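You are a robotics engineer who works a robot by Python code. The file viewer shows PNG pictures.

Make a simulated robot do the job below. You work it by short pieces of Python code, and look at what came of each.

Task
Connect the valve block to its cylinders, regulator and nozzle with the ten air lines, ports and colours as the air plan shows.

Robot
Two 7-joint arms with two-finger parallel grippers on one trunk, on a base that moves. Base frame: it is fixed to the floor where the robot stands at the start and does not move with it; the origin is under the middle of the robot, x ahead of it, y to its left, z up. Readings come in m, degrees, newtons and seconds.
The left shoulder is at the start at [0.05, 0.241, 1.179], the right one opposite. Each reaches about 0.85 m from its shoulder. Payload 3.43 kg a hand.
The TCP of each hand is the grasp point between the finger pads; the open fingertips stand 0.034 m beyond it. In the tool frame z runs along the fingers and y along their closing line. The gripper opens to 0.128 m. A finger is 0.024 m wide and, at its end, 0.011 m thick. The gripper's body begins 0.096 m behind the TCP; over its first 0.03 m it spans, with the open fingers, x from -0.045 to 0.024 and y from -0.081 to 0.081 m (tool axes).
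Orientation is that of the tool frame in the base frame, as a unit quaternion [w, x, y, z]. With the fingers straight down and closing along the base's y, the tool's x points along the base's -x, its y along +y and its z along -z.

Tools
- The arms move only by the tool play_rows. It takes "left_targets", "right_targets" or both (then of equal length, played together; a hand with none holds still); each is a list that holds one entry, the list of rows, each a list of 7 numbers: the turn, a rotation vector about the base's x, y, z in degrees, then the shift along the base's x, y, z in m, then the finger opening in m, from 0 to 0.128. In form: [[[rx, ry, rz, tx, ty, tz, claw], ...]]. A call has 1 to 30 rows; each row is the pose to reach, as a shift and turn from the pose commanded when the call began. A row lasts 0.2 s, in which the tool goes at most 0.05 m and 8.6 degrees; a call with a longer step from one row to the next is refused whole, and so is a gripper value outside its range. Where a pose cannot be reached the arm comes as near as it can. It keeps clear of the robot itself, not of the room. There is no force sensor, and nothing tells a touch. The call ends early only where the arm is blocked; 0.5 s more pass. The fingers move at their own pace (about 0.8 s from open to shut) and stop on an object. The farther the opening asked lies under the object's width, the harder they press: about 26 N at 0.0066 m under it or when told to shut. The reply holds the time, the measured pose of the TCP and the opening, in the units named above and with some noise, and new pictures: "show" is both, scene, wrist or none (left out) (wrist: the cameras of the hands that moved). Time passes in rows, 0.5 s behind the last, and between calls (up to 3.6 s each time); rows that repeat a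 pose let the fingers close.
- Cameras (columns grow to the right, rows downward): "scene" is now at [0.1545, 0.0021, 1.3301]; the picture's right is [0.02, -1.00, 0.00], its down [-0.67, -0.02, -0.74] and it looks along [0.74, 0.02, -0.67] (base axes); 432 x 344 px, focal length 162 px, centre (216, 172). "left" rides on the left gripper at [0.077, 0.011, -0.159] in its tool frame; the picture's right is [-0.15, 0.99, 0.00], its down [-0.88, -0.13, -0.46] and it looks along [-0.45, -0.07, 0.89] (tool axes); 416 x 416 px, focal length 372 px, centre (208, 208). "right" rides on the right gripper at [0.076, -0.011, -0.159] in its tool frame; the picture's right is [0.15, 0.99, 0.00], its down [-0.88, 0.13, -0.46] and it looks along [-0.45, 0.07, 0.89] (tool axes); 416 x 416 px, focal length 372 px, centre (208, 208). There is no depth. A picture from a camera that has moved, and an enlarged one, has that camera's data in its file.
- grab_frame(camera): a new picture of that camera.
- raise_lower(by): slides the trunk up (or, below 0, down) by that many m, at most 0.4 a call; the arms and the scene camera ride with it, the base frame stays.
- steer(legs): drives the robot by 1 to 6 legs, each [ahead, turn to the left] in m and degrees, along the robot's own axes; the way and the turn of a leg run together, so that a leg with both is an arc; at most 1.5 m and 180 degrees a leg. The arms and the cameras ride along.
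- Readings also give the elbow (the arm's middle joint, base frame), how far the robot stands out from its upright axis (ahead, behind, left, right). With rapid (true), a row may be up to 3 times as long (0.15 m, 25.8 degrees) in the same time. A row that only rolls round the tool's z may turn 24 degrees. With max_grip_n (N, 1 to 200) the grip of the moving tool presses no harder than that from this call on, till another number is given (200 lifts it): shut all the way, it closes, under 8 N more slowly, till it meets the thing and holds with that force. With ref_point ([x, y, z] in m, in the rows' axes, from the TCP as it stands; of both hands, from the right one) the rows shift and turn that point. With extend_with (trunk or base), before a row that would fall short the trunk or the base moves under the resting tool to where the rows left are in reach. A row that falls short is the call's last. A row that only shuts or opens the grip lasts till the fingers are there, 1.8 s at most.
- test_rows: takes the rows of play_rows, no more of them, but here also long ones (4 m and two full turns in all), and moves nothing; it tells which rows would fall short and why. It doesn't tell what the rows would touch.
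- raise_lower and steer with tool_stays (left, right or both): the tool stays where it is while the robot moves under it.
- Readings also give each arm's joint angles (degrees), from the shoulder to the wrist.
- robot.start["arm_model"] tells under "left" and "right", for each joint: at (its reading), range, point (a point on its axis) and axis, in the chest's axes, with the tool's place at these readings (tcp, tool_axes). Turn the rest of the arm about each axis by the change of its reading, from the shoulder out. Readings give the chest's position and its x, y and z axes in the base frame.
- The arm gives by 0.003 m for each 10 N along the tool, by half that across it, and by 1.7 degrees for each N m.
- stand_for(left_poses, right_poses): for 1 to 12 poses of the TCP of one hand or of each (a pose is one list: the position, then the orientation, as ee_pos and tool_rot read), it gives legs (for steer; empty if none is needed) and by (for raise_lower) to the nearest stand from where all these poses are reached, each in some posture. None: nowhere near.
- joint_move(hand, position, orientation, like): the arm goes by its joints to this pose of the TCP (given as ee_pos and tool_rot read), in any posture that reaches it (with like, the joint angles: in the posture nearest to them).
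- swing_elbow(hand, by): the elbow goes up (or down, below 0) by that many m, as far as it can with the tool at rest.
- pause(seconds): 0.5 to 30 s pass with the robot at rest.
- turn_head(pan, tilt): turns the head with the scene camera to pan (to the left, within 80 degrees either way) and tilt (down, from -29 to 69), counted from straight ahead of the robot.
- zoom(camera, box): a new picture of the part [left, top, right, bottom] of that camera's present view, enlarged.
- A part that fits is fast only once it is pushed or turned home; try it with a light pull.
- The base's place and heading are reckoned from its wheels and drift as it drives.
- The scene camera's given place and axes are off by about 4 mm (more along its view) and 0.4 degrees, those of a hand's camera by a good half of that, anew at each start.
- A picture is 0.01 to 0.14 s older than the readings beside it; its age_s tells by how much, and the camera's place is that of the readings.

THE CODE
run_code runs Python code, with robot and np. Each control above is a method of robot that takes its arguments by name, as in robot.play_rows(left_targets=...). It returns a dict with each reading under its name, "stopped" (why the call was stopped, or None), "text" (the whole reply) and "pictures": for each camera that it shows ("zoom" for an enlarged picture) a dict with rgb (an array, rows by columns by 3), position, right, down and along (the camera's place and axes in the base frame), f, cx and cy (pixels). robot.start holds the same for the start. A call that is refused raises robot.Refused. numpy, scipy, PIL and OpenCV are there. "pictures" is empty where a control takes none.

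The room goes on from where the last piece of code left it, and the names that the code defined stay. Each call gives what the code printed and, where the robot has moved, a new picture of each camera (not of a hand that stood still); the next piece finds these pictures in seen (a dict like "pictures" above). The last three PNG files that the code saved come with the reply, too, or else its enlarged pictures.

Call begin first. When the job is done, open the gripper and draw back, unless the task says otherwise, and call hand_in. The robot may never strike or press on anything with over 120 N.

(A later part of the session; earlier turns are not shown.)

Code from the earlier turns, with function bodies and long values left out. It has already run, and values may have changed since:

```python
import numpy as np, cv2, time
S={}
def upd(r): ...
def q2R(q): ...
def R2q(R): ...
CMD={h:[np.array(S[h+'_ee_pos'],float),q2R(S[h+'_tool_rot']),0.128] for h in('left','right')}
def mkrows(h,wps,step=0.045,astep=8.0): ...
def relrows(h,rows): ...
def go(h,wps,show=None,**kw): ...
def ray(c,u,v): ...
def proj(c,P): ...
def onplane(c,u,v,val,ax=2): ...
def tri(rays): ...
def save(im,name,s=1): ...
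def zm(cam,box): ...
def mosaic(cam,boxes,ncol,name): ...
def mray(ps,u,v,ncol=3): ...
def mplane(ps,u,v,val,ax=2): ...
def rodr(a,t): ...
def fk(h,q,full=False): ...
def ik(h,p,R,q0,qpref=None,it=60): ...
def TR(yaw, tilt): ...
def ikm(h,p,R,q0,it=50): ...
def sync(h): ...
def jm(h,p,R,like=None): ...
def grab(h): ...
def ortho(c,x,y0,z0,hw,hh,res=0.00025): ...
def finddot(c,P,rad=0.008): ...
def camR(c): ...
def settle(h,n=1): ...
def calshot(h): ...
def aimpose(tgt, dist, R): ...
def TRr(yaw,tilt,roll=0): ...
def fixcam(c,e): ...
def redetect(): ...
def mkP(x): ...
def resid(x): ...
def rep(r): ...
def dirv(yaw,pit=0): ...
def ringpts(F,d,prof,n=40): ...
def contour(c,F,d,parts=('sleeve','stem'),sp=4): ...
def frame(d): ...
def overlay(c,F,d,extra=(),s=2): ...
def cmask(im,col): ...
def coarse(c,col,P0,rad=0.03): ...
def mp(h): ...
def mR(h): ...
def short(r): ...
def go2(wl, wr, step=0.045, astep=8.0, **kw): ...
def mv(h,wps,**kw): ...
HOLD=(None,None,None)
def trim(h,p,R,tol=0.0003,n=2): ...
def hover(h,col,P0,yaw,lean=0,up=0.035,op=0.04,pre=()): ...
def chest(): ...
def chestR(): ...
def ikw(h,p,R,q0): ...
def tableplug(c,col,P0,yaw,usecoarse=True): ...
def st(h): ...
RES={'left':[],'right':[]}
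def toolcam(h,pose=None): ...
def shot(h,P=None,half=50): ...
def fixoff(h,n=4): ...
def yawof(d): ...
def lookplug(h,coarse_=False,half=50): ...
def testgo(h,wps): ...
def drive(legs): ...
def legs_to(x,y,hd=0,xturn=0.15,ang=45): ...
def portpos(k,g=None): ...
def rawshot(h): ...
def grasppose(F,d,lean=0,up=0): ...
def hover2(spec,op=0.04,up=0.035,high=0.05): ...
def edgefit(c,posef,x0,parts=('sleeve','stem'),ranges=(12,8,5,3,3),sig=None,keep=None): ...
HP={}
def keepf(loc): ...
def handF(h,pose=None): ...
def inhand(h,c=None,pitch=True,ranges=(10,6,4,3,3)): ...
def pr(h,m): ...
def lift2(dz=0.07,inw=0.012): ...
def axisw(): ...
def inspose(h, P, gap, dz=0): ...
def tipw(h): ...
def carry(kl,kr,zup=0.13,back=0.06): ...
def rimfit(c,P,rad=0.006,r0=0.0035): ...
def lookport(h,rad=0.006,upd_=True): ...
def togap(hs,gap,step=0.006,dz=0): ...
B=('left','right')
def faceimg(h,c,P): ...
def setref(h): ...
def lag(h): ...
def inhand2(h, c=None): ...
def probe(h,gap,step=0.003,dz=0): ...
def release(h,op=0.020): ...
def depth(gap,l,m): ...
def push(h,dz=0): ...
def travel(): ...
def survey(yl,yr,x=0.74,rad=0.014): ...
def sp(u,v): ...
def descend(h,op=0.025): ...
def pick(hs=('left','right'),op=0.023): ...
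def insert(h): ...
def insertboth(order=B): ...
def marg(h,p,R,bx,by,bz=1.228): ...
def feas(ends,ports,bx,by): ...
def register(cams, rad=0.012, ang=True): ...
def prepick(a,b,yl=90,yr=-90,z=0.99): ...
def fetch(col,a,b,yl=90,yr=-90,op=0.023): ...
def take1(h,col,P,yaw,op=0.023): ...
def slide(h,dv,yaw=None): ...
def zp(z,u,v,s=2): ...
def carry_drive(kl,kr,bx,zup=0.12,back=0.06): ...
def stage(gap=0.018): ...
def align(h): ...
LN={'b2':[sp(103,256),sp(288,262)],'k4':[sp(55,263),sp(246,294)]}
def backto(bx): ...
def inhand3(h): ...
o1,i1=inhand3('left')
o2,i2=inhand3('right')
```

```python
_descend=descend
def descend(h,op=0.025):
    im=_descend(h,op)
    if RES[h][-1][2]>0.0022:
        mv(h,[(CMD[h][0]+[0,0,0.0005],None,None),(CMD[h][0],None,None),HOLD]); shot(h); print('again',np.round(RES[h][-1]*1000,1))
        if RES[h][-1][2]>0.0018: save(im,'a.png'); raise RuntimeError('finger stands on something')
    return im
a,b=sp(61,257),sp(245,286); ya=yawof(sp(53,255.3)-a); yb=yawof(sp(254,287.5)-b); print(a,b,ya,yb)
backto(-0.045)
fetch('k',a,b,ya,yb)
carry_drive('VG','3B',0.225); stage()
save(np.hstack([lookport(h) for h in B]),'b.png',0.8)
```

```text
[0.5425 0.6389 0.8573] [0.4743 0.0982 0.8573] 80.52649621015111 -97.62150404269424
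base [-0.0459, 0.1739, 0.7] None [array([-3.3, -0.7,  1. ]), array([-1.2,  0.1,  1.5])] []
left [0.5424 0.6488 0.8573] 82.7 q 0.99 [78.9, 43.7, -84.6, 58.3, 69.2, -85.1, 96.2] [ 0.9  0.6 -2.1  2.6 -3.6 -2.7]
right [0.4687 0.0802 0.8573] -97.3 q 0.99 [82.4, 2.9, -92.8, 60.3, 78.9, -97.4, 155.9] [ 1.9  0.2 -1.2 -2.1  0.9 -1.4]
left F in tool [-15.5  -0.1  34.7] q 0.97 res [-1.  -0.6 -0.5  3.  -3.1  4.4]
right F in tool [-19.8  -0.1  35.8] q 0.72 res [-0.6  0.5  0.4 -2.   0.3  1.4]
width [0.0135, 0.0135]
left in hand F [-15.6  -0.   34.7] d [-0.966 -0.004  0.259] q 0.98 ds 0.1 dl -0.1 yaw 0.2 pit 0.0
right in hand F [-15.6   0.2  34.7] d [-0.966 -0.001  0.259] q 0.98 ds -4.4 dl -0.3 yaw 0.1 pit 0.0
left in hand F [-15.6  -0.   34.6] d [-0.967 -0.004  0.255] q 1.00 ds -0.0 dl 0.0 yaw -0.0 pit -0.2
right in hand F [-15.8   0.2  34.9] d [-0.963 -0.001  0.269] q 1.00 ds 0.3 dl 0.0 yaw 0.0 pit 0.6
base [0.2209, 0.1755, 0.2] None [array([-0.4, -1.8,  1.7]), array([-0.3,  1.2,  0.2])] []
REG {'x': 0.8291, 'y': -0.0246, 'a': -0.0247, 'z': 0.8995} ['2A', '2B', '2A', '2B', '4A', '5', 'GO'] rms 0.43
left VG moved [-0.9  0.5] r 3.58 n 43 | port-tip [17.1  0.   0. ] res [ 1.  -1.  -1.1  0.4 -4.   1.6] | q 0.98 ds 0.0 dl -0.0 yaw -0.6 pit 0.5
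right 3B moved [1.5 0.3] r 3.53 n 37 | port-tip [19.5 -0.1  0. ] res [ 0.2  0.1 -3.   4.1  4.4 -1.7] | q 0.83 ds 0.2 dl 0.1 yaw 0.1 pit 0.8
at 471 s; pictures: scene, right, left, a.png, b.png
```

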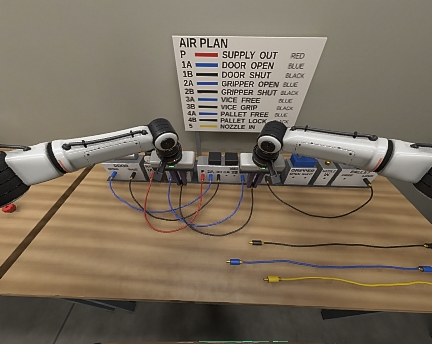

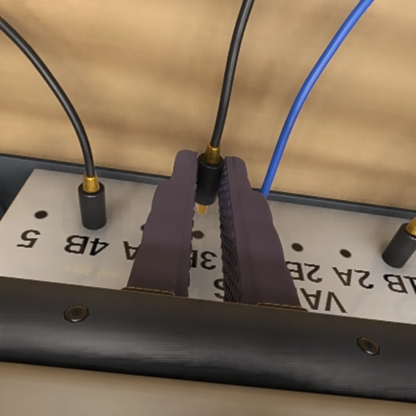

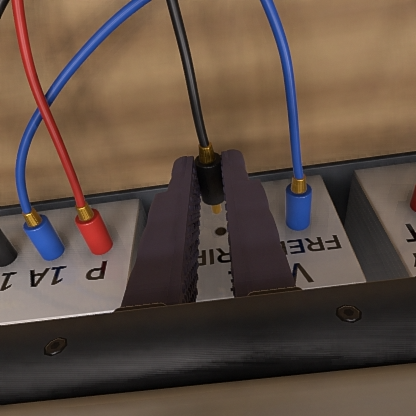

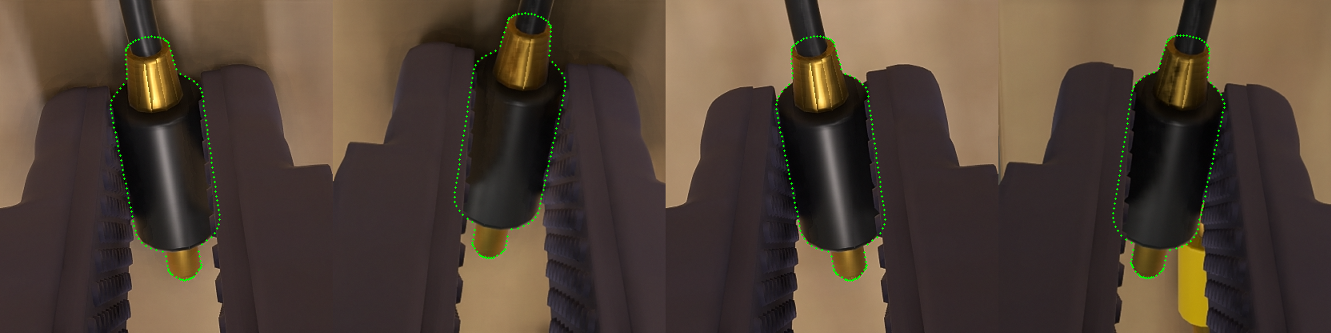

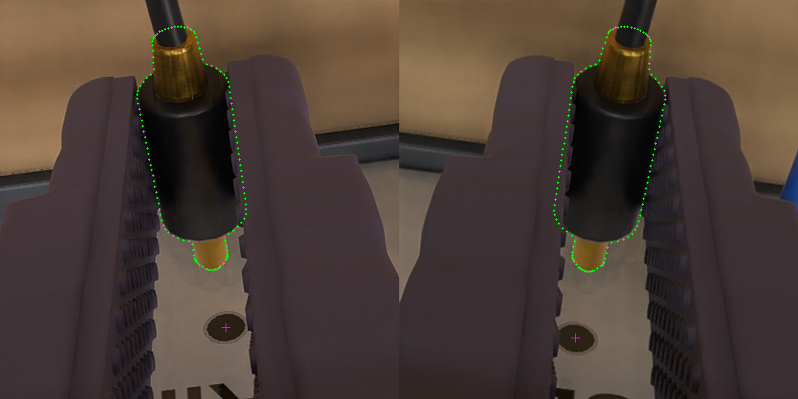

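```python
insertboth()
```

```text
left VG moved [-0. -0.] r 3.56 n 43 | port-tip [17.1  0.   0. ] res [ 1.  -1.  -1.1  0.4 -4.   1.6] | q 0.98 ds 0.0 dl -0.0 yaw -0.5 pit 0.5
left VG moved [ 0.3 -1.3] r 3.55 n 48 | port-tip [16.3 -0.8  1. ] res [ 0.1  0.1  0.2 -1.2  1.  -0.2] | q 0.98 ds 0.1 dl -0.0 yaw -0.6 pit 0.5
left VG moved [ 0.4 -0.7] r 3.55 n 48 | port-tip [14.4 -1.   0. ] res [-1.   1.4 -0.1  0.9 -2.9  2.1] | q 0.98 ds 0.0 dl -0.0 yaw -0.6 pit 0.5
left VG moved [-0.3  0.3] r 3.55 n 47 | port-tip [10.7  0.   0. ] res [-0.4  1.4 -1.   0.6 -3.2  1.7] | q 1.00 ds 0.0 dl 0.0 yaw -0.4 pit 0.5
off [ 0.9 -1.  -1.1] dz 0.2
left gap -5.0 lag [-1.3 -0.2] q 0.78 res [-0.7  0.9  0.5  1.3  4.8  3.6] | q 1.00 ds -0.3 dl 0.0 depth 3.3 [0.2217, 0.1736, 1.2248] [1.0, 0.002, 0.0005]
left gap -12.0 lag [-4.5 -3.1] q 0.59 res [-3.8  0.4  1.4  2.6 12.1  2.2] | q 1.00 ds -0.4 dl 0.1 depth 7.1 [0.222, 0.1725, 1.2276] [1.0, 0.0021, 0.0011]
left gap -16.0 lag [-3.8 -2.6] q 0.57 res [-3.3  0.6  1.2  1.5 13.4  1.5] | q 0.88 ds -0.3 dl 0.1 depth 11.9 [0.2222, 0.1724, 1.2276] [1.0, 0.0019, 0.001]
left gap -18.0 lag [-5.7 -3.9] q 0.57 res [-4.8  0.6  1.4  2.2 14.8  0.5] | q 0.88 ds -0.4 dl 0.1 depth 12.0 [0.2216, 0.1725, 1.2276] [1.0, 0.0021, 0.0015]
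left gap -9.0 lag [3.3 2.4] q 0.45 res [ 2.9  0.6 -0.4 -0.2 -6.   1.9] | q 0.92 ds -0.3 dl 0.1 depth 11.9 [0.2232, 0.1738, 1.2262] [1.0, 0.0018, -0.0008]
left VG HOME
right 3B moved [-0.2 -0.1] r 3.55 n 37 | port-tip [19.3 -0.2  0. ] res [-0.5 -0.  -2.3  4.2  4.4 -1.6] | q 0.83 ds 0.3 dl 0.1 yaw -0.1 pit 0.9
right 3B moved [-3.3  0.4] r 3.56 n 41 | port-tip [14.3 -0.2  2.1] res [-0.3  0.4  0.1  0.  -1.  -0.7] | q 0.93 ds 0.2 dl 0.1 yaw -0.0 pit 0.8
right 3B moved [0.2 0.3] r 3.51 n 43 | port-tip [14.2 -0.   0. ] res [-0.8  0.8 -1.  -5.9 -6.1 -1.6] | q 0.85 ds 0.2 dl 0.1 yaw 0.0 pit 0.9
right 3B moved [-1.   0.1] r 3.50 n 39 | port-tip [10.  -0.2  0. ] res [-0.4 -0.8  1.1 -5.6 -6.2 -0.4] | q 0.94 ds 0.2 dl 0.1 yaw -0.0 pit 0.9
off [-0.5  0.1 -1.9] dz 0.21
right gap -5.0 lag [-2.5  0.1] q 0.67 res [-1.3  0.2  0.2 -5.1 -1.7 -0.5] | q 0.88 ds 0.4 dl 1.1 depth 2.9 [0.2219, 0.1725, 1.2319] [1.0, 0.0019, 0.0001]
right gap -12.0 lag [-5.2 -1.9] q 0.49 res [-2.7  0.   1.7 -7.6  8.6 -3.5] | q 0.79 ds -0.4 dl 0.0 depth 6.4 [0.222, 0.174, 1.2324] [1.0, 0.0019, 0.0008]
right gap -16.0 lag [-4.9 -1.9] q 0.50 res [-2.4 -0.1  1.5 -7.3  7.2 -2. ] | q 1.00 ds -0.3 dl -0.0 depth 10.7 [0.222, 0.174, 1.2324] [1.0, 0.0019, 0.0009]
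right gap -18.0 lag [-5.9 -2.3] q 0.50 res [-3.8 -0.2  1.3 -8.   7.6 -2.4] | q 1.00 ds -0.3 dl -0.1 depth 11.7 [0.2217, 0.174, 1.2324] [1.0, 0.0019, 0.0012]
right gap -8.9 lag [3.4 1.9] q 0.34 res [ 3.2 -0.6 -0.7 -8.1 -8.3  2.4] | q 1.00 ds -0.3 dl -0.1 depth 12.0 [0.2229, 0.1727, 1.2306] [1.0, 0.002, -0.0013]
right 3B HOME
at 491 s; pictures: scene, right, left, a.png
```

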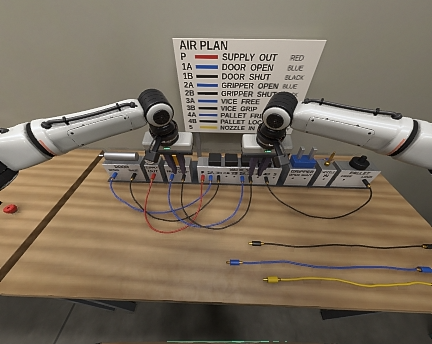

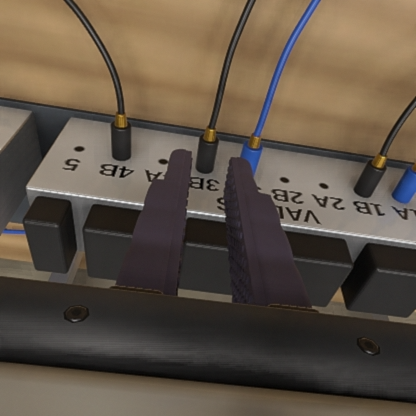

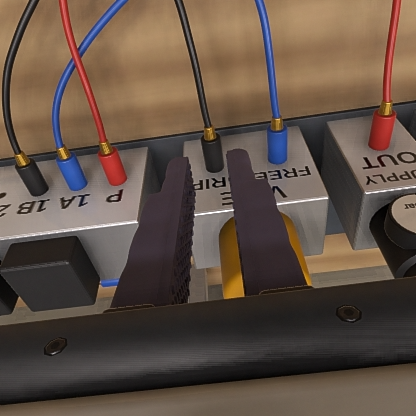

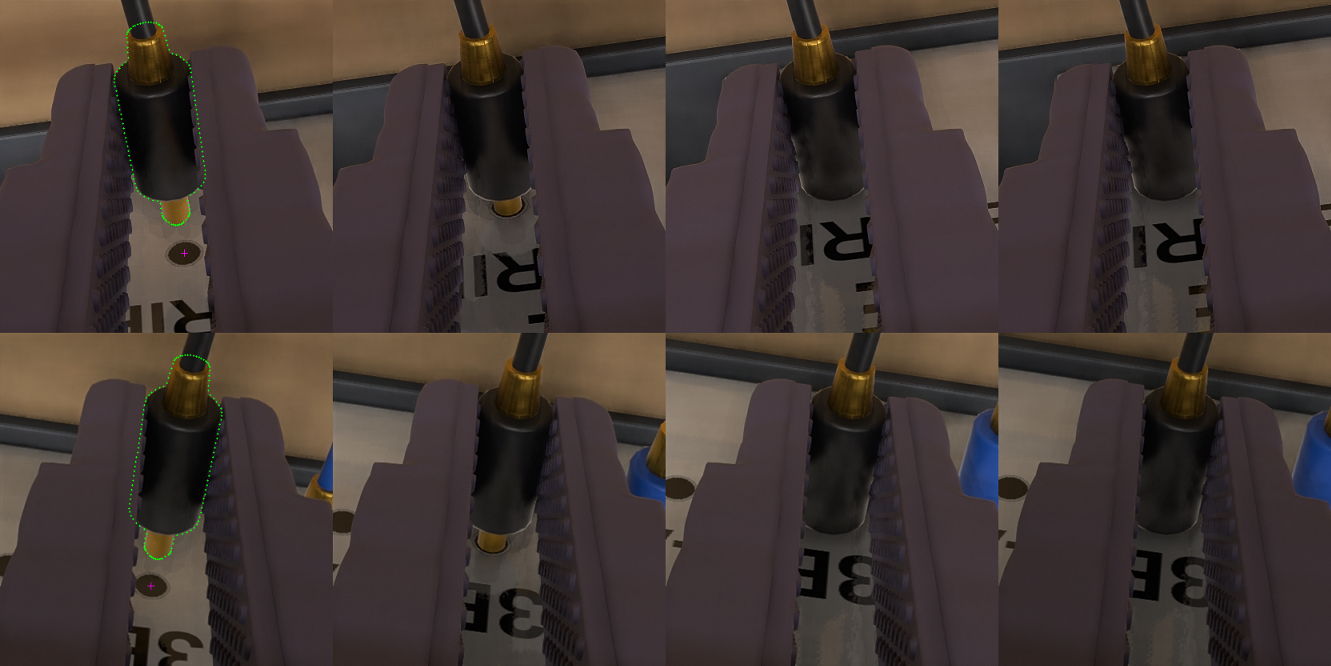

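```python
travel(); r=drive(legs_to(0.2,-0.13))
cs=survey(0.09,-0.25,0.72)
LN={}
```

```text
base [0.1899, -0.1219, -0.1] None [array([-0.3, -4.5,  1.1]), array([ 1. , -5.3,  2.1])] []
REG {'x': 0.8187, 'y': -0.0237, 'a': -0.0427, 'z': 0.8995} ['2A', '2B', 'GS', 'NZ'] rms 1.36
at 504 s; pictures: scene, right, left
```

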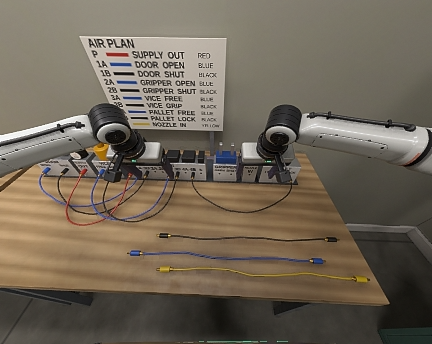

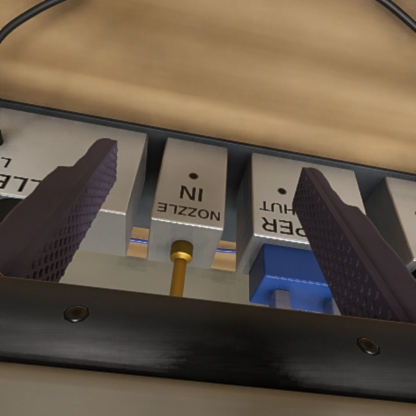

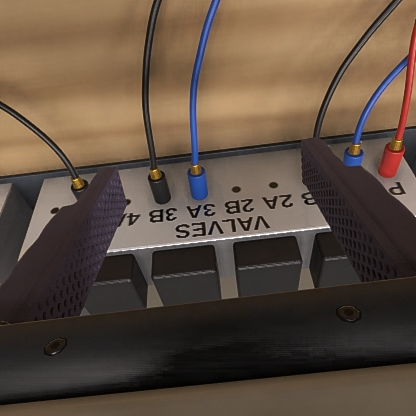

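```python
LN={'k3':[sp(164,235.5),sp(330,239)],'b3':[sp(135,253),sp(317,260.5)],'y':[sp(165,269),sp(362,279)]}; print(LN)
cs+=survey(0.05,-0.2,0.71); cs+=survey(0.11,-0.29,0.73); register(cs)
for n,pp in [('k3',('2B','GS')),('b3',('2A','GO')),('y',('5','NZ'))]:
    print(n,[(bx,feas(LN[n],pp,bx,-0.122)) for bx in(-0.05,0.0,0.05,0.1,0.2)])
```

```text
{'k3': [array([0.5712, 0.048 , 0.8573]), array([ 0.5597, -0.4893,  0.8573])], 'b3': [array([0.5172, 0.1238, 0.8573]), array([ 0.4963, -0.4195,  0.8573])], 'y': [array([0.4742, 0.0231, 0.8573]), array([ 0.4499, -0.5224,  0.8573])]}
REG {'x': 0.8188, 'y': -0.0248, 'a': -0.0374, 'z': 0.8995} ['2B', '4A', 'GO', 'GO', 'GS', 'NZ', 'PF'] rms 0.84
REG {'x': 0.8182, 'y': -0.0248, 'a': -0.0291, 'z': 0.8995} ['2A', '2B', '5', 'GO', 'NZ', 'PF'] rms 0.79
REG {'x': 0.8186, 'y': -0.0246, 'a': -0.0351, 'z': 0.8995} ['2A', '2B', 'GS', 'NZ', '2B', '4A', 'GO', 'GO', 'GS', 'NZ', 'PF', '2A', '2B', '5', 'GO', 'NZ', 'PF'] rms 1.23
k3 [(-0.05, [21, 24, -99, -99]), (0.0, [22, 24, -99, -99]), (0.05, [23, 23, -99, -99]), (0.1, [15, 21, 27, -99]), (0.2, [-99, 18, 31, 32])]
b3 [(-0.05, [23, 23, -99, -99]), (0.0, [23, 23, -99, -99]), (0.05, [21, 21, -99, -99]), (0.1, [14, 19, 26, -99]), (0.2, [-99, 4, 31, 29])]
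y [(-0.05, [23, 23, -99, -99]), (0.0, [14, 21, -99, -99]), (0.05, [5, 19, -99, -99]), (0.1, [-99, 18, -99, 29]), (0.2, [-99, -99, 32, 31])]
at 506 s; pictures: scene, right, left
```

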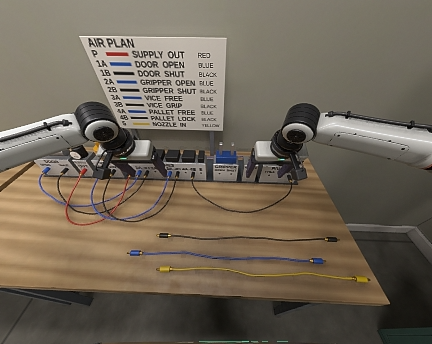

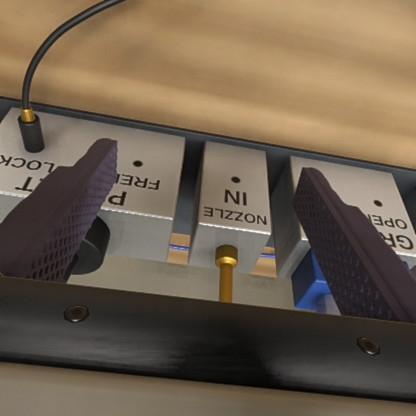

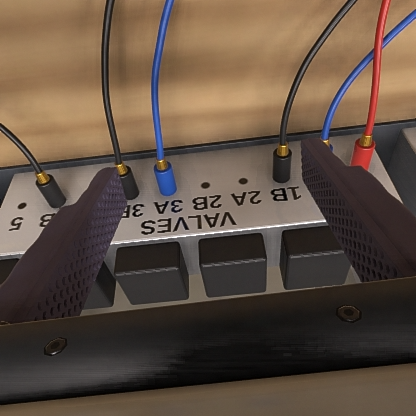

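```python
backto(0.05)
fetch('k',*LN['k3'],88,-92)
carry_drive('2B','GS',0.215); stage()
save(np.hstack([lookport(h) for h in B]),'b.png',0.8)
```

```text
base [0.0462, -0.1194, -0.0] None [array([ 4.4, -2.6,  1.1]), array([ 3.3, -1.6, -1.4])] []
left [0.5696 0.0597 0.8573] 88.6 q 0.99 [78.9, 20.6, -87.9, 77.6, 71.4, -98.3, 145.0] [-0.3  0.3 -2.4  3.2 -3.5  0.6]
right [ 0.5574 -0.5127  0.8573] -91.5 q 0.85 [80.4, 47.1, -90.3, 85.1, 72.6, -92.0, 131.0] [ 0.3  0.4 -2.2 -2.9 -1.8 -1.9]
left F in tool [-14.1  -0.7  34.3] q 0.92 res [ 1.2  1.9  0.4 -2.5  2.7 -0.8]
right F in tool [-15.2  -0.1  34.6] q 0.8 res [ 2.1 -1.6 -0.2  3.1  2.  -2.3]
width [0.0136, 0.0134]
left in hand F [-14.2  -0.   34.3] d [-0.966 -0.001  0.259] q 0.98 ds 0.1 dl -0.0 yaw 0.1 pit 0.0
right in hand F [-16.4   0.3  34.9] d [-0.966  0.002  0.259] q 0.81 ds 1.3 dl -0.3 yaw -0.1 pit 0.0
left in hand F [-14.1   0.   34. ] d [-0.97  -0.001  0.244] q 1.00 ds -0.2 dl 0.0 yaw -0.0 pit -0.9
right in hand F [-16.4   0.3  34.9] d [-0.966  0.003  0.26 ] q 0.97 ds 0.1 dl 0.0 yaw -0.0 pit 0.1
base [0.2174, -0.1211, 0.0] None [array([0.6, 2.2, 1. ]), array([-1.5,  2.2, -0.6])] []
REG {'x': 0.8184, 'y': -0.0259, 'a': -0.0389, 'z': 0.8995} ['4A', '5', '4A', '5', 'NZ', 'PF'] rms 0.67
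left 2B moved [ 1.1 -1. ] r 3.56 n 48 | port-tip [19.1 -1.7  0. ] res [ 0.2  0.5 -0.8 -1.3  1.2  4.9] | q 1.00 ds -0.1 dl 0.0 yaw 0.0 pit -0.4
right GS moved [ 1.3 -0.1] r 3.50 n 36 | port-tip [19.3 -0.8  0. ] res [-2.  -0.1  0.2  2.8  2.5  0.2] | q 0.96 ds -0.0 dl 0.0 yaw 0.2 pit 0.4
at 532 s; pictures: scene, right, left, a.png, b.png
```

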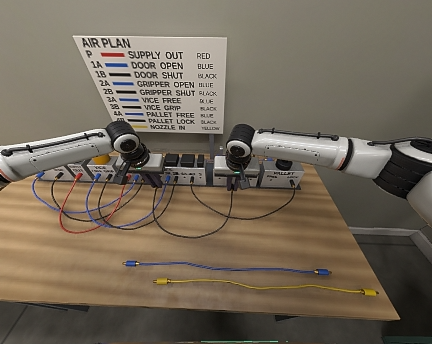

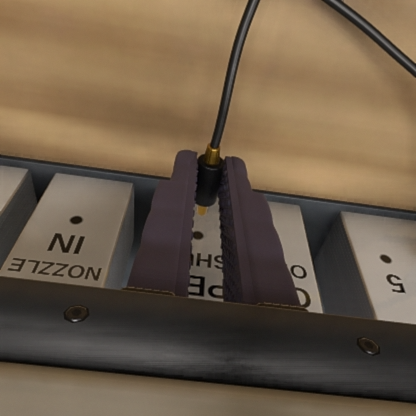

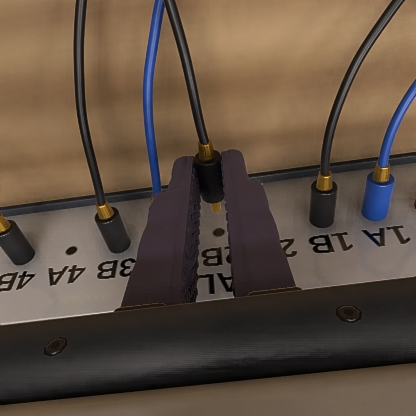

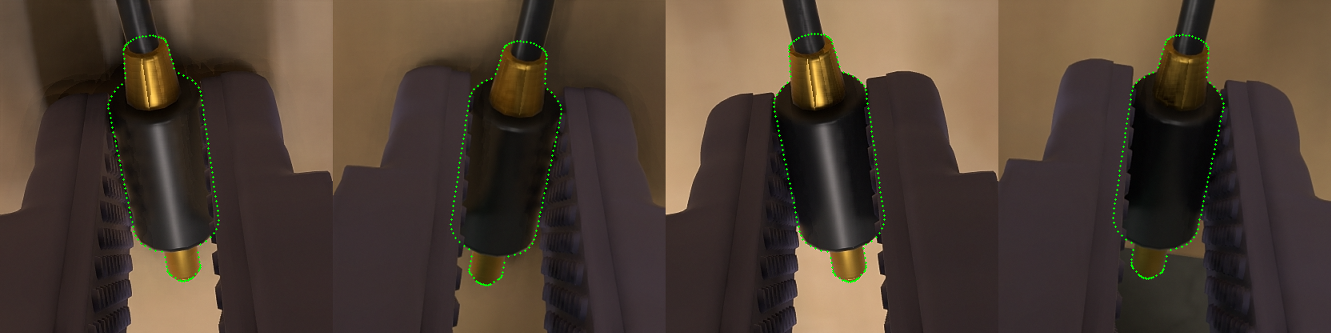

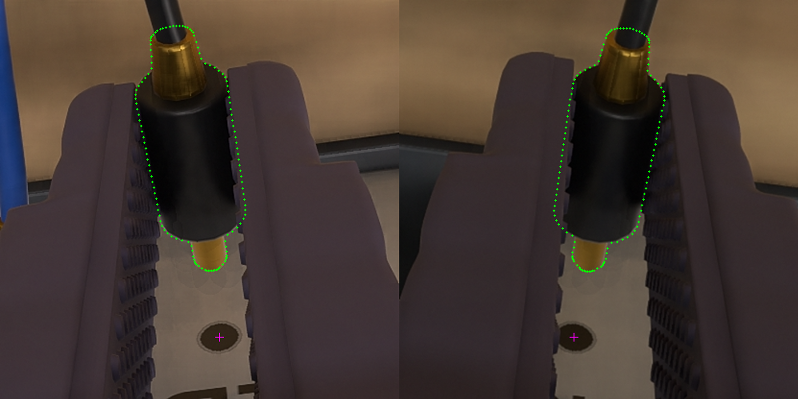

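```python
insertboth()
```

```text
left 2B moved [-0.  0.] r 3.57 n 48 | port-tip [19.1 -1.7  0. ] res [ 0.2  0.5 -0.8 -1.3  1.2  4.9] | q 1.00 ds -0.2 dl -0.0 yaw 0.0 pit -0.4
left 2B moved [-1.6  0.8] r 3.57 n 48 | port-tip [15.4 -0.5  0.8] res [-0.4  0.2 -0.   0.7  0.5 -0.6] | q 1.00 ds -0.1 dl -0.0 yaw 0.0 pit -0.4
left 2B moved [-0.1  0.3] r 3.53 n 47 | port-tip [13.9 -0.2  0. ] res [-1.2  1.4  1.5 -0.9  1.7 -5.4] | q 1.00 ds -0.2 dl -0.0 yaw 0.0 pit -0.5
left 2B moved [-0.3  0.1] r 3.53 n 48 | port-tip [10.7 -0.3  0. ] res [ 1.1  1.1  1.9 -2.1  1.2 -1.8] | q 1.00 ds -0.2 dl -0.0 yaw 0.0 pit -0.4
off [-0.   0.5 -0.8] dz -0.67
left gap -5.0 lag [-2.   0.1] q 0.76 res [-0.8  0.5  1.4 -0.8  5.3 -4.7] | q 0.92 ds -0.5 dl 0.0 depth 2.5 [0.2181, -0.1223, 1.2285] [1.0, -0.0043, 0.0]
left gap -12.0 lag [-4.5  2.3] q 0.50 res [-2.8 -0.   1.3  0.7 10.6 -2.5] | q 0.96 ds -0.5 dl -0.0 depth 7.0 [0.2188, -0.1207, 1.2283] [1.0, -0.0042, 0.0009]
left gap -16.0 lag [-4.3  2.3] q 0.49 res [-1.3  0.3  1.8  1.8 12.4 -0.6] | q 0.96 ds -0.5 dl 0.0 depth 11.2 [0.2189, -0.1206, 1.2283] [1.0, -0.0043, 0.0008]
left gap -18.0 lag [-5.1  2.7] q 0.50 res [-3.5  0.4  2.3  2.7 12.  -1. ] | q 0.96 ds -0.5 dl 0.1 depth 12.4 [0.2187, -0.1206, 1.2283] [1.0, -0.0043, 0.001]
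left gap -9.1 lag [ 3.3 -2.1] q 0.48 res [ 3.1  0.4 -0.1  1.3 -7.4 -3.8] | q 0.96 ds -0.5 dl 0.0 depth 11.9 [0.2193, -0.1211, 1.2277] [1.0, -0.0046, -0.0012]
left 2B HOME
right GS moved [-0.2 -0.2] r 3.51 n 36 | port-tip [19.1 -0.9  0. ] res [-2.1  0.2  0.7  3.   2.   0.3] | q 0.93 ds 0.0 dl -0.0 yaw 0.1 pit 0.4
right GS moved [-1.2  0.4] r 3.54 n 38 | port-tip [17.5 -0.9 -0.5] res [ 0.3  0.5 -0.3 -1.1 -0.6 -0.2] | q 0.96 ds -0.0 dl 0.0 yaw 0.2 pit 0.4
right GS moved [-0.4  0.1] r 3.51 n 44 | port-tip [13.6 -0.4  0. ] res [ 1.2 -1.4 -0.5  0.4  1.8 -0.8] | q 0.98 ds 0.0 dl 0.1 yaw 0.4 pit 0.3
right GS moved [-0.4  0.2] r 3.51 n 41 | port-tip [10.6 -0.2  0. ] res [ 0.5 -1.3 -0.6  2.7  0.1  0.2] | q 0.95 ds 0.1 dl 0.1 yaw 0.3 pit 0.3
off [-1.7  0.5  0.6] dz 0.21
right gap -5.0 lag [-1.3 -0.4] q 0.70 res [-0.5 -0.   0.4  1.3  6.6  0.8] | q 0.83 ds -0.4 dl 0.0 depth 3.4 [0.2193, -0.1214, 1.2267] [1.0, -0.0044, 0.0004]
right gap -12.0 lag [-4.2 -2.2] q 0.61 res [-3.2  0.   0.5  0.5 10.1 -1.2] | q 0.88 ds -0.4 dl -0.0 depth 7.4 [0.2184, -0.1213, 1.2252] [1.0, -0.0044, 0.001]
right gap -16.0 lag [-4.1 -2.2] q 0.63 res [-2.8 -0.8  0.   2.6 13.  -0.4] | q 0.83 ds -0.4 dl -0.1 depth 11.6 [0.2186, -0.1211, 1.2251] [1.0, -0.0043, 0.0009]
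right gap -18.0 lag [-4.8 -2.8] q 0.65 res [-4.2 -0.6  0.9  1.1 14.1  1.1] | q 0.92 ds -0.3 dl -0.1 depth 12.9 [0.2181, -0.1212, 1.2252] [1.0, -0.0043, 0.0013]
right gap -8.9 lag [2.8 1.4] q 0.61 res [ 2.8 -1.4 -0.6  2.9 -6.5 -1.6] | q 0.92 ds -0.3 dl -0.1 depth 11.4 [0.2197, -0.121, 1.2256] [1.0, -0.0042, -0.0008]
right GS HOME
at 551 s; pictures: scene, right, left, a.png
```

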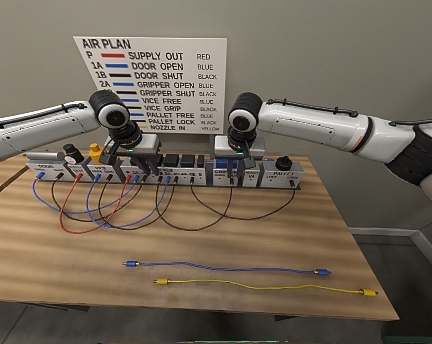

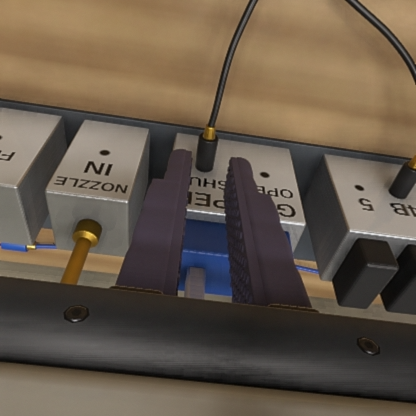

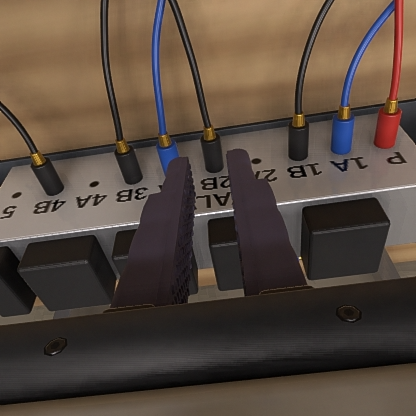

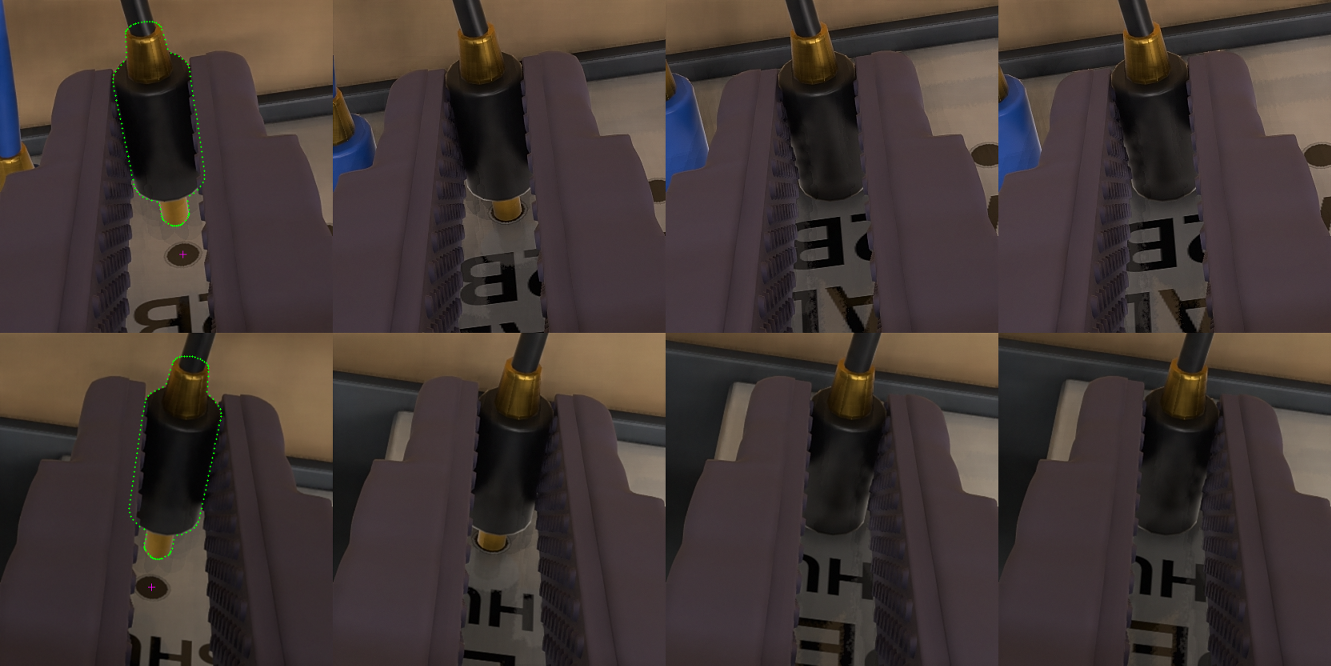

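```python
a,b=sp(131,263.5),sp(322,272); print(a,b,sp(322,288))
backto(0.01)
fetch('b',a,b,88,-92)
carry_drive('2A','GO',0.215); stage()
save(np.hstack([lookport(h) for h in B]),'b.png',0.8)
```

```text
[0.5176 0.1237 0.8573] [ 0.4945 -0.4195  0.8573] [ 0.4576 -0.4023  0.8573]
base [0.0055, -0.1169, -0.2] None [array([ 5.1, -1. ,  1.2]), array([ 5.3, -3. , -0.7])] []
left [0.5181 0.1329 0.8573] 89.4 q 0.99 [82.9, 33.5, -92.4, 87.1, 75.3, -95.3, 142.3] [-0.6 -0.7 -0.6  1.6  0.9 -1.1]
right [ 0.492  -0.4379  0.8573] -92.5 q 0.99 [82.3, 41.8, -91.9, 92.1, 74.9, -95.4, 142.6] [ 2.   0.6 -0.7 -2.1  2.4 -3.4]
left F in tool [-14.4   0.1  34.4] q 0.98 res [ 0.   0.4  0.   0.7  2.2 -5.2]
right F in tool [-14.7  -0.2  34.4] q 0.97 res [-1.8 -0.2  0.5  1.2 -0.7  5.1]
width [0.0134, 0.0138]
left in hand F [-14.6   0.1  34.4] d [-0.966  0.001  0.259] q 1.00 ds 0.2 dl -0.1 yaw -0.1 pit 0.0
right in hand F [-14.7   0.2  34.4] d [-0.966  0.002  0.259] q 1.00 ds 0.0 dl -0.2 yaw -0.1 pit 0.0
left in hand F [-14.6   0.1  34.2] d [-0.969  0.002  0.247] q 1.00 ds -0.1 dl 0.0 yaw -0.0 pit -0.7
right in hand F [-14.8   0.3  34.5] d [-0.965  0.003  0.261] q 1.00 ds 0.1 dl -0.0 yaw -0.1 pit 0.1
base [0.2123, -0.125, -0.6] None [array([3.3, 6.4, 0.7]), array([ 3.2,  7.8, -0.1])] []
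REG {'x': 0.8184, 'y': -0.0291, 'a': -0.0428, 'z': 0.8995} ['4A', '5', '4A', '5', 'NZ'] rms 0.22
left 2A moved [ 1.1 -0.7] r 3.54 n 48 | port-tip [19.1 -1.5  0. ] res [-0.3  0.   0.1  1.2  0.7  2.2] | q 0.95 ds 0.2 dl -0.0 yaw -0.0 pit 0.0
right GO moved [-1.1  0.2] r 3.51 n 38 | port-tip [16.9 -0.6  0. ] res [-0.1 -1.   0.8  1.7  3.4  1.1] | q 1.00 ds 0.1 dl 0.1 yaw 0.2 pit 0.7
at 576 s; pictures: scene, right, left, a.png, b.png
```

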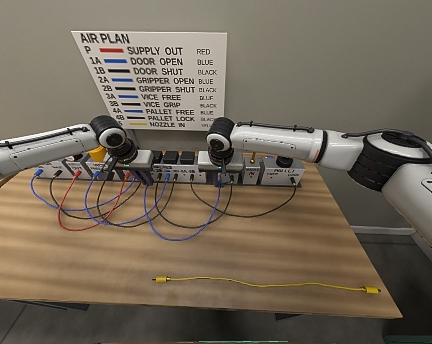

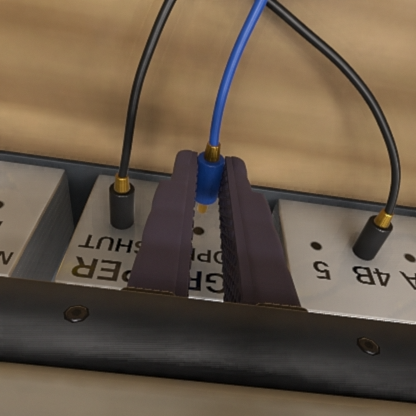

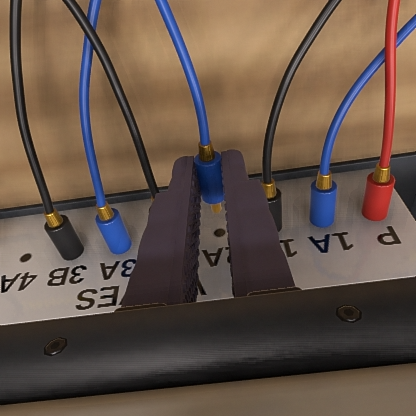

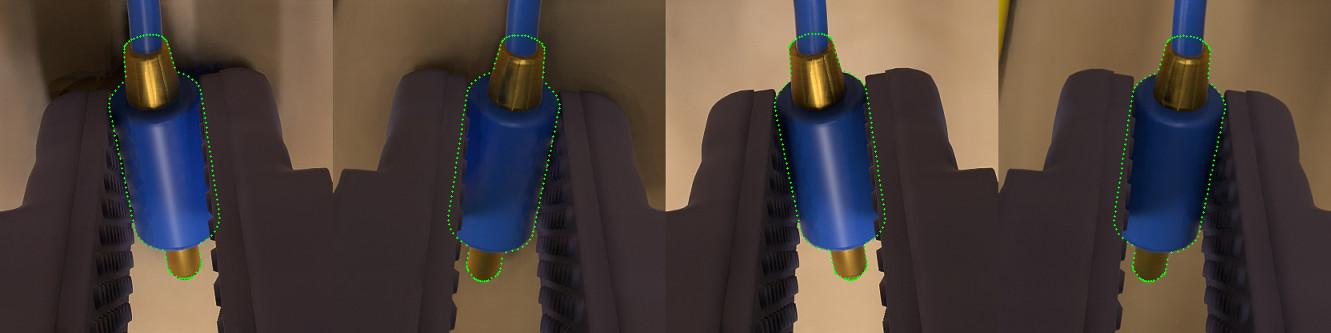

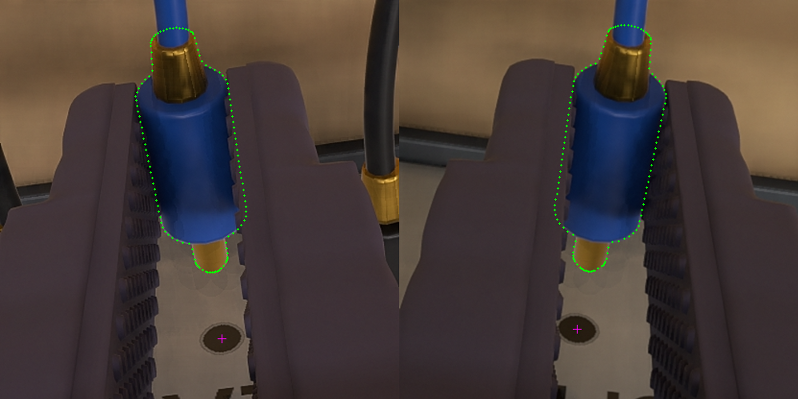

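```python
insertboth()
```

```text
left 2A moved [-0.  0.] r 3.56 n 48 | port-tip [19.1 -1.5  0. ] res [-0.3  0.   0.1  1.2  0.7  2.2] | q 0.88 ds 0.2 dl -0.0 yaw 0.0 pit 0.0
left 2A moved [0.3 0.6] r 3.53 n 41 | port-tip [17.4 -0.5  0. ] res [ 0.1  0.5 -0.2  0.2  1.5  0.3] | q 0.93 ds 0.2 dl -0.0 yaw -0.0 pit 0.0
left 2A moved [-0.8 -0.3] r 3.58 n 48 | port-tip [13.2 -0.9  0. ] res [-0.4  1.5 -0.9  0.1 -7.6 -5.1] | q 0.95 ds 0.2 dl 0.0 yaw -0.1 pit -0.1
left 2A moved [0.9 0.3] r 3.54 n 43 | port-tip [11.9 -0.1  0. ] res [-0.8  1.  -1.6  0.6 -5.5 -4.4] | q 0.96 ds 0.2 dl 0.0 yaw -0.0 pit 0.1
off [-0.1  0.2  0.1] dz 0.53
left gap -5.0 lag [-0.9  0.1] q 0.80 res [-2.3  1.3 -0.4  2.   1.4 -5.2] | q 1.00 ds 0.2 dl 0.0 depth 4.3 [0.2163, -0.1211, 1.2171] [1.0, -0.0086, 0.0005]
left gap -12.0 lag [-4.  -2.2] q 0.61 res [-4.8  0.8  0.4  4.1  8.5 -6.2] | q 1.00 ds 0.1 dl 0.0 depth 8.0 [0.2141, -0.1213, 1.2177] [1.0, -0.0086, 0.0013]
left gap -16.0 lag [-3.4 -2.1] q 0.62 res [-3.3  1.7  0.4  3.7  8.  -7.3] | q 1.00 ds -0.1 dl -0.2 depth 12.4 [0.2144, -0.1212, 1.2177] [1.0, -0.0087, 0.0011]
left gap -18.0 lag [-5.2 -3.1] q 0.57 res [-5.9  1.2  1.1  3.8 15.5 -5. ] | q 1.00 ds -0.1 dl -0.1 depth 12.7 [0.2137, -0.1213, 1.2177] [1.0, -0.0085, 0.0017]
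left gap -8.7 lag [3.6 2.2] q 0.55 res [ 2.   1.  -1.1  1.3 -9.7 -5.2] | q 1.00 ds -0.1 dl -0.1 depth 12.2 [0.2164, -0.1218, 1.2171] [1.0, -0.0089, -0.0006]
left 2A HOME
right GO moved [-0.2 -0. ] r 3.48 n 37 | port-tip [16.7 -0.6  0. ] res [ 0.3 -0.5  1.1  2.1  3.4  1. ] | q 0.96 ds 0.2 dl 0.1 yaw 0.2 pit 0.8
right GO moved [ 1.2 -0.3] r 3.49 n 38 | port-tip [17.9 -0.6 -1. ] res [-0.2  0.2 -0.3 -0.1  0.1  0. ] | q 0.98 ds 0.2 dl 0.0 yaw 0.2 pit 0.7
right GO moved [1.  0.2] r 3.48 n 43 | port-tip [15.  -0.4  0. ] res [ 0.5 -0.1  0.6  3.7  2.9  0.8] | q 0.98 ds 0.2 dl 0.1 yaw 0.1 pit 0.6
right GO moved [-0.6 -0.6] r 3.52 n 37 | port-tip [10.4 -1.   0. ] res [-1.1  0.9 -0.5  3.4 -4.2  2. ] | q 1.00 ds 0.2 dl 0.1 yaw 0.0 pit 0.6
off [ 0.4 -0.6  1.1] dz 0.18
right gap -5.0 lag [-2.2 -0.6] q 0.41 res [-2.5  0.7 -0.8  0.9 -2.2  1.2] | q 1.00 ds 0.2 dl -0.0 depth 3.1 [0.2151, -0.1212, 1.2148] [1.0, -0.0088, 0.0004]
right gap -12.0 lag [-5.4  3.9] q 0.55 res [-4.9  0.6  0.7  0.2  4.9 -0. ] | q 1.00 ds 0.1 dl -0.0 depth 6.7 [0.2149, -0.1216, 1.2143] [1.0, -0.0088, 0.0012]
right gap -16.0 lag [-5.6  3.9] q 0.52 res [-4.   2.1  1.  -0.9  8.5 -0.7] | q 1.00 ds -0.1 dl 0.1 depth 10.4 [0.2151, -0.1217, 1.2142] [1.0, -0.0088, 0.0011]
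right gap -18.0 lag [-6.7  4.7] q 0.51 res [-5.8  1.4  0.5 -0.8  9.1 -0.7] | q 1.00 ds -0.1 dl 0.1 depth 11.2 [0.2147, -0.1217, 1.2142] [1.0, -0.0088, 0.0015]
right gap -8.7 lag [2.8 0.7] q 0.40 res [  1.4   0.8  -0.9   2.1 -12.9   0.8] | q 1.00 ds -0.1 dl -0.0 depth 11.4 [0.2155, -0.1217, 1.2201] [1.0, -0.0086, -0.0005]
right GO HOME
at 596 s; pictures: scene, right, left, a.png
```

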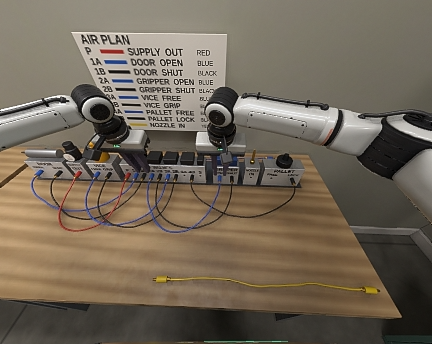

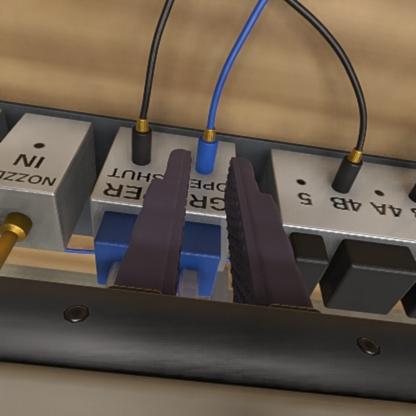

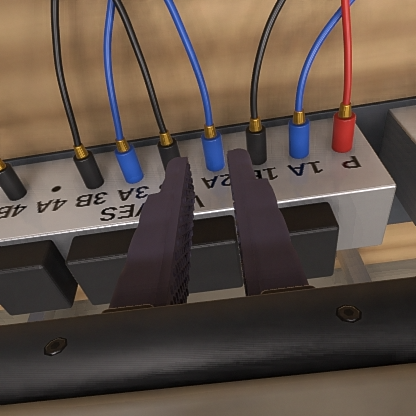

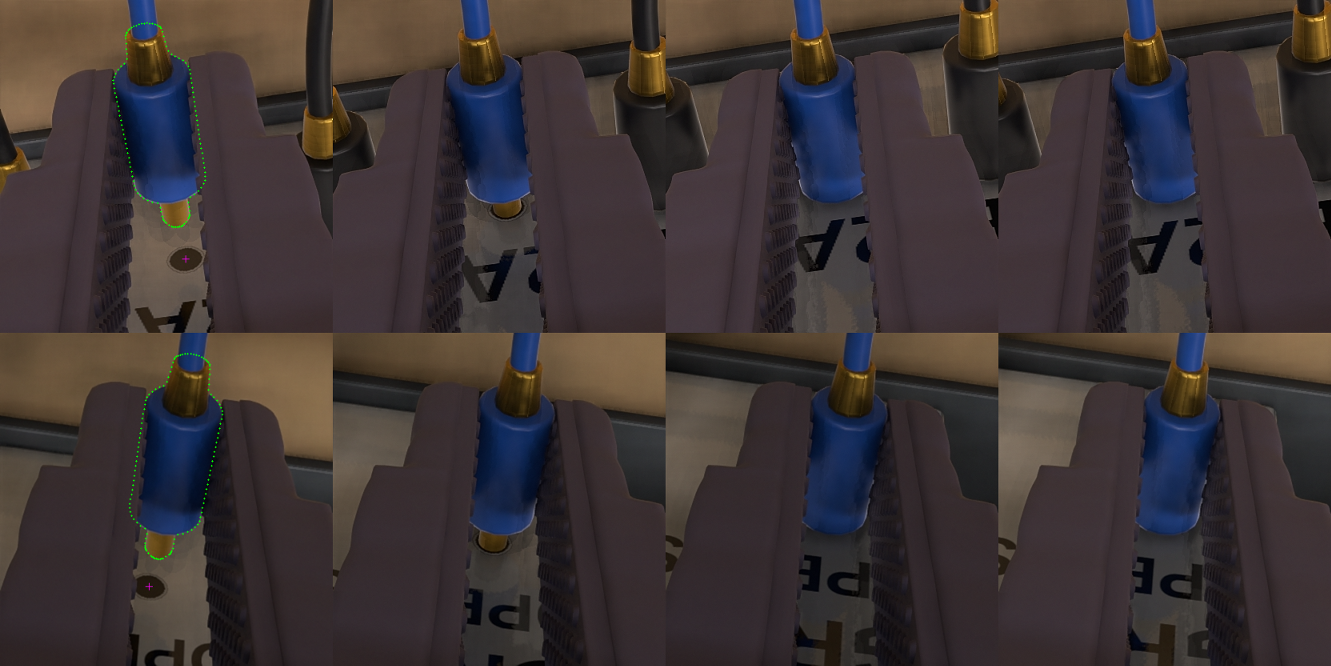

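```python
a,b=sp(161,280),sp(371,290); print(a,b)
backto(-0.05)
fetch('y',a,b,88,-92)
carry_drive('5','NZ',0.215); stage()
save(np.hstack([lookport(h) for h in B]),'b.png',0.8)
```

```text
[0.4723 0.0233 0.8573] [ 0.4464 -0.5222  0.8573]
base [-0.0487, -0.1217, -0.6] None [array([-0.4,  6.5, -0.3]), array([-2.6,  7.5,  0.2])] []
left [0.4761 0.0314 0.8573] 90.5 q 1.0 [81.0, 17.0, -91.0, 75.7, 74.5, -97.4, 147.7] [-0.9 -0.4 -1.1  5.6  3.  -1. ]
right [ 0.4467 -0.537   0.8573] -94.8 q 1.0 [78.2, 52.8, -87.3, 88.1, 71.2, -92.1, 127.3] [-0.2  0.3 -0.   0.9  1.5  1.8]
left F in tool [-14.1   0.5  34.3] q 1.0 res [ 1.   1.5  2.6 -1.7 -4.4 -1.8]
again [-0.6  0.1  2.2 -3.3 -4.4 -0.5]
Traceback (most recent call last):
  File "code76", line 4, in <module>
    fetch('y',a,b,88,-92)
    ~~~~~^^^^^^^^^^^^^^^^
  File "code55", line 13, in fetch
    ims=pick(op=op); ims=ims+lift2(); save(np.hstack(ims),'a.png',0.8)
  File "code50", line 15, in pick
    ims=[descend(h,op) for h in hs]
         ~~~~~~~^^^^^^
  File "code68", line 7, in descend
    if RES[h][-1][2]>0.0018: save(im,'a.png'); raise RuntimeError('finger stands on something')
                                               ^^^^^^^^^^^^^^^^^^^^^^^^^^^^^^^^^^^^^^^^^^^^^^^^
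RuntimeError: finger stands on something
at 608 s; pictures: scene, right, left, a.png
```

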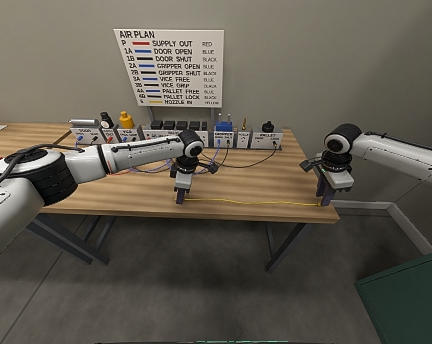

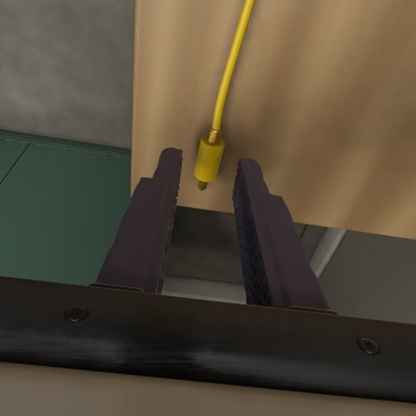

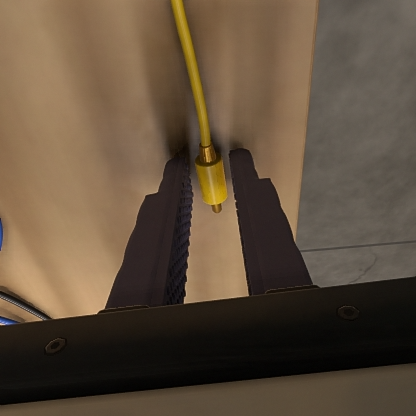

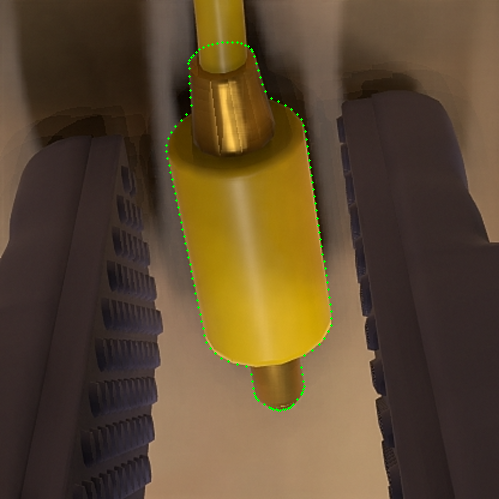

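```python
h='left'; RES[h]=[]
for dz in(0.006,0.004,0.004):
    mv(h,[(CMD[h][0]+[0,0,dz],None,None),HOLD]); shot(h)
print(np.round(np.array(RES[h])*1000,1)); fixoff(h,3); lookplug(h)
ims=pick(); ims=ims+lift2(); save(np.hstack(ims),'a.png',0.8)
carry_drive('5','NZ',0.215); stage()
save(np.hstack([lookport(h) for h in B]),'b.png',0.8)
```

```text
[[ 0.   0.2  1.7 -1.6 -4.  -2.4]
 [-0.1  0.4  1.9 -4.9 -5.6 -1.2]
 [-0.8 -0.6  2.5 -4.  -5.4 -3.5]]
left F in tool [-14.2   0.7  34.3] q 1.0 res [ 0.8  0.5 -0.1 -0.6  4.7 -0.9]
right F in tool [-14.3  -0.7  34.3] q 0.99 res [ 0.6 -0.   0.4  3.4  0.6 -0.9]
width [0.0136, 0.0138]
left in hand F [-14.6   0.1  34.4] d [-0.966  0.007  0.259] q 1.00 ds 0.4 dl -0.0 yaw -0.4 pit 0.0
right in hand F [-14.3   0.2  34.3] d [-0.966 -0.002  0.259] q 0.92 ds 0.0 dl -0.2 yaw 0.1 pit 0.0
left in hand F [-14.5   0.2  34.1] d [-0.97   0.008  0.242] q 1.00 ds -0.2 dl -0.0 yaw -0.0 pit -1.0
right in hand F [-14.5   0.2  34.4] d [-0.965 -0.     0.262] q 1.00 ds 0.2 dl 0.0 yaw -0.1 pit 0.2
base [0.2134, -0.12, -1.0] None [array([ 5.1, -3.6, -1.1]), array([ 5.7, -4.2, -1. ])] []
REG {'x': 0.8225, 'y': -0.0323, 'a': -0.0503, 'z': 0.8995} ['4A', 'NZ', '5', 'PF'] rms 0.61
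left 5 moved [-0.6  0.3] r 3.57 n 40 | port-tip [17.4 -0.6  0. ] res [-0.7  0.6 -0.8 -0.6 -3.7  4.3] | q 1.00 ds 0.0 dl -0.1 yaw -0.0 pit -0.1
right NZ moved [-0.6 -0.8] r 3.54 n 31 | port-tip [17.3 -1.7  0. ] res [ 0.4  0.7 -0.3  2.5  2.5  2.4] | q 0.98 ds 0.2 dl 0.1 yaw 0.3 pit 1.1
at 627 s; pictures: scene, right, left, a.png, b.png
```

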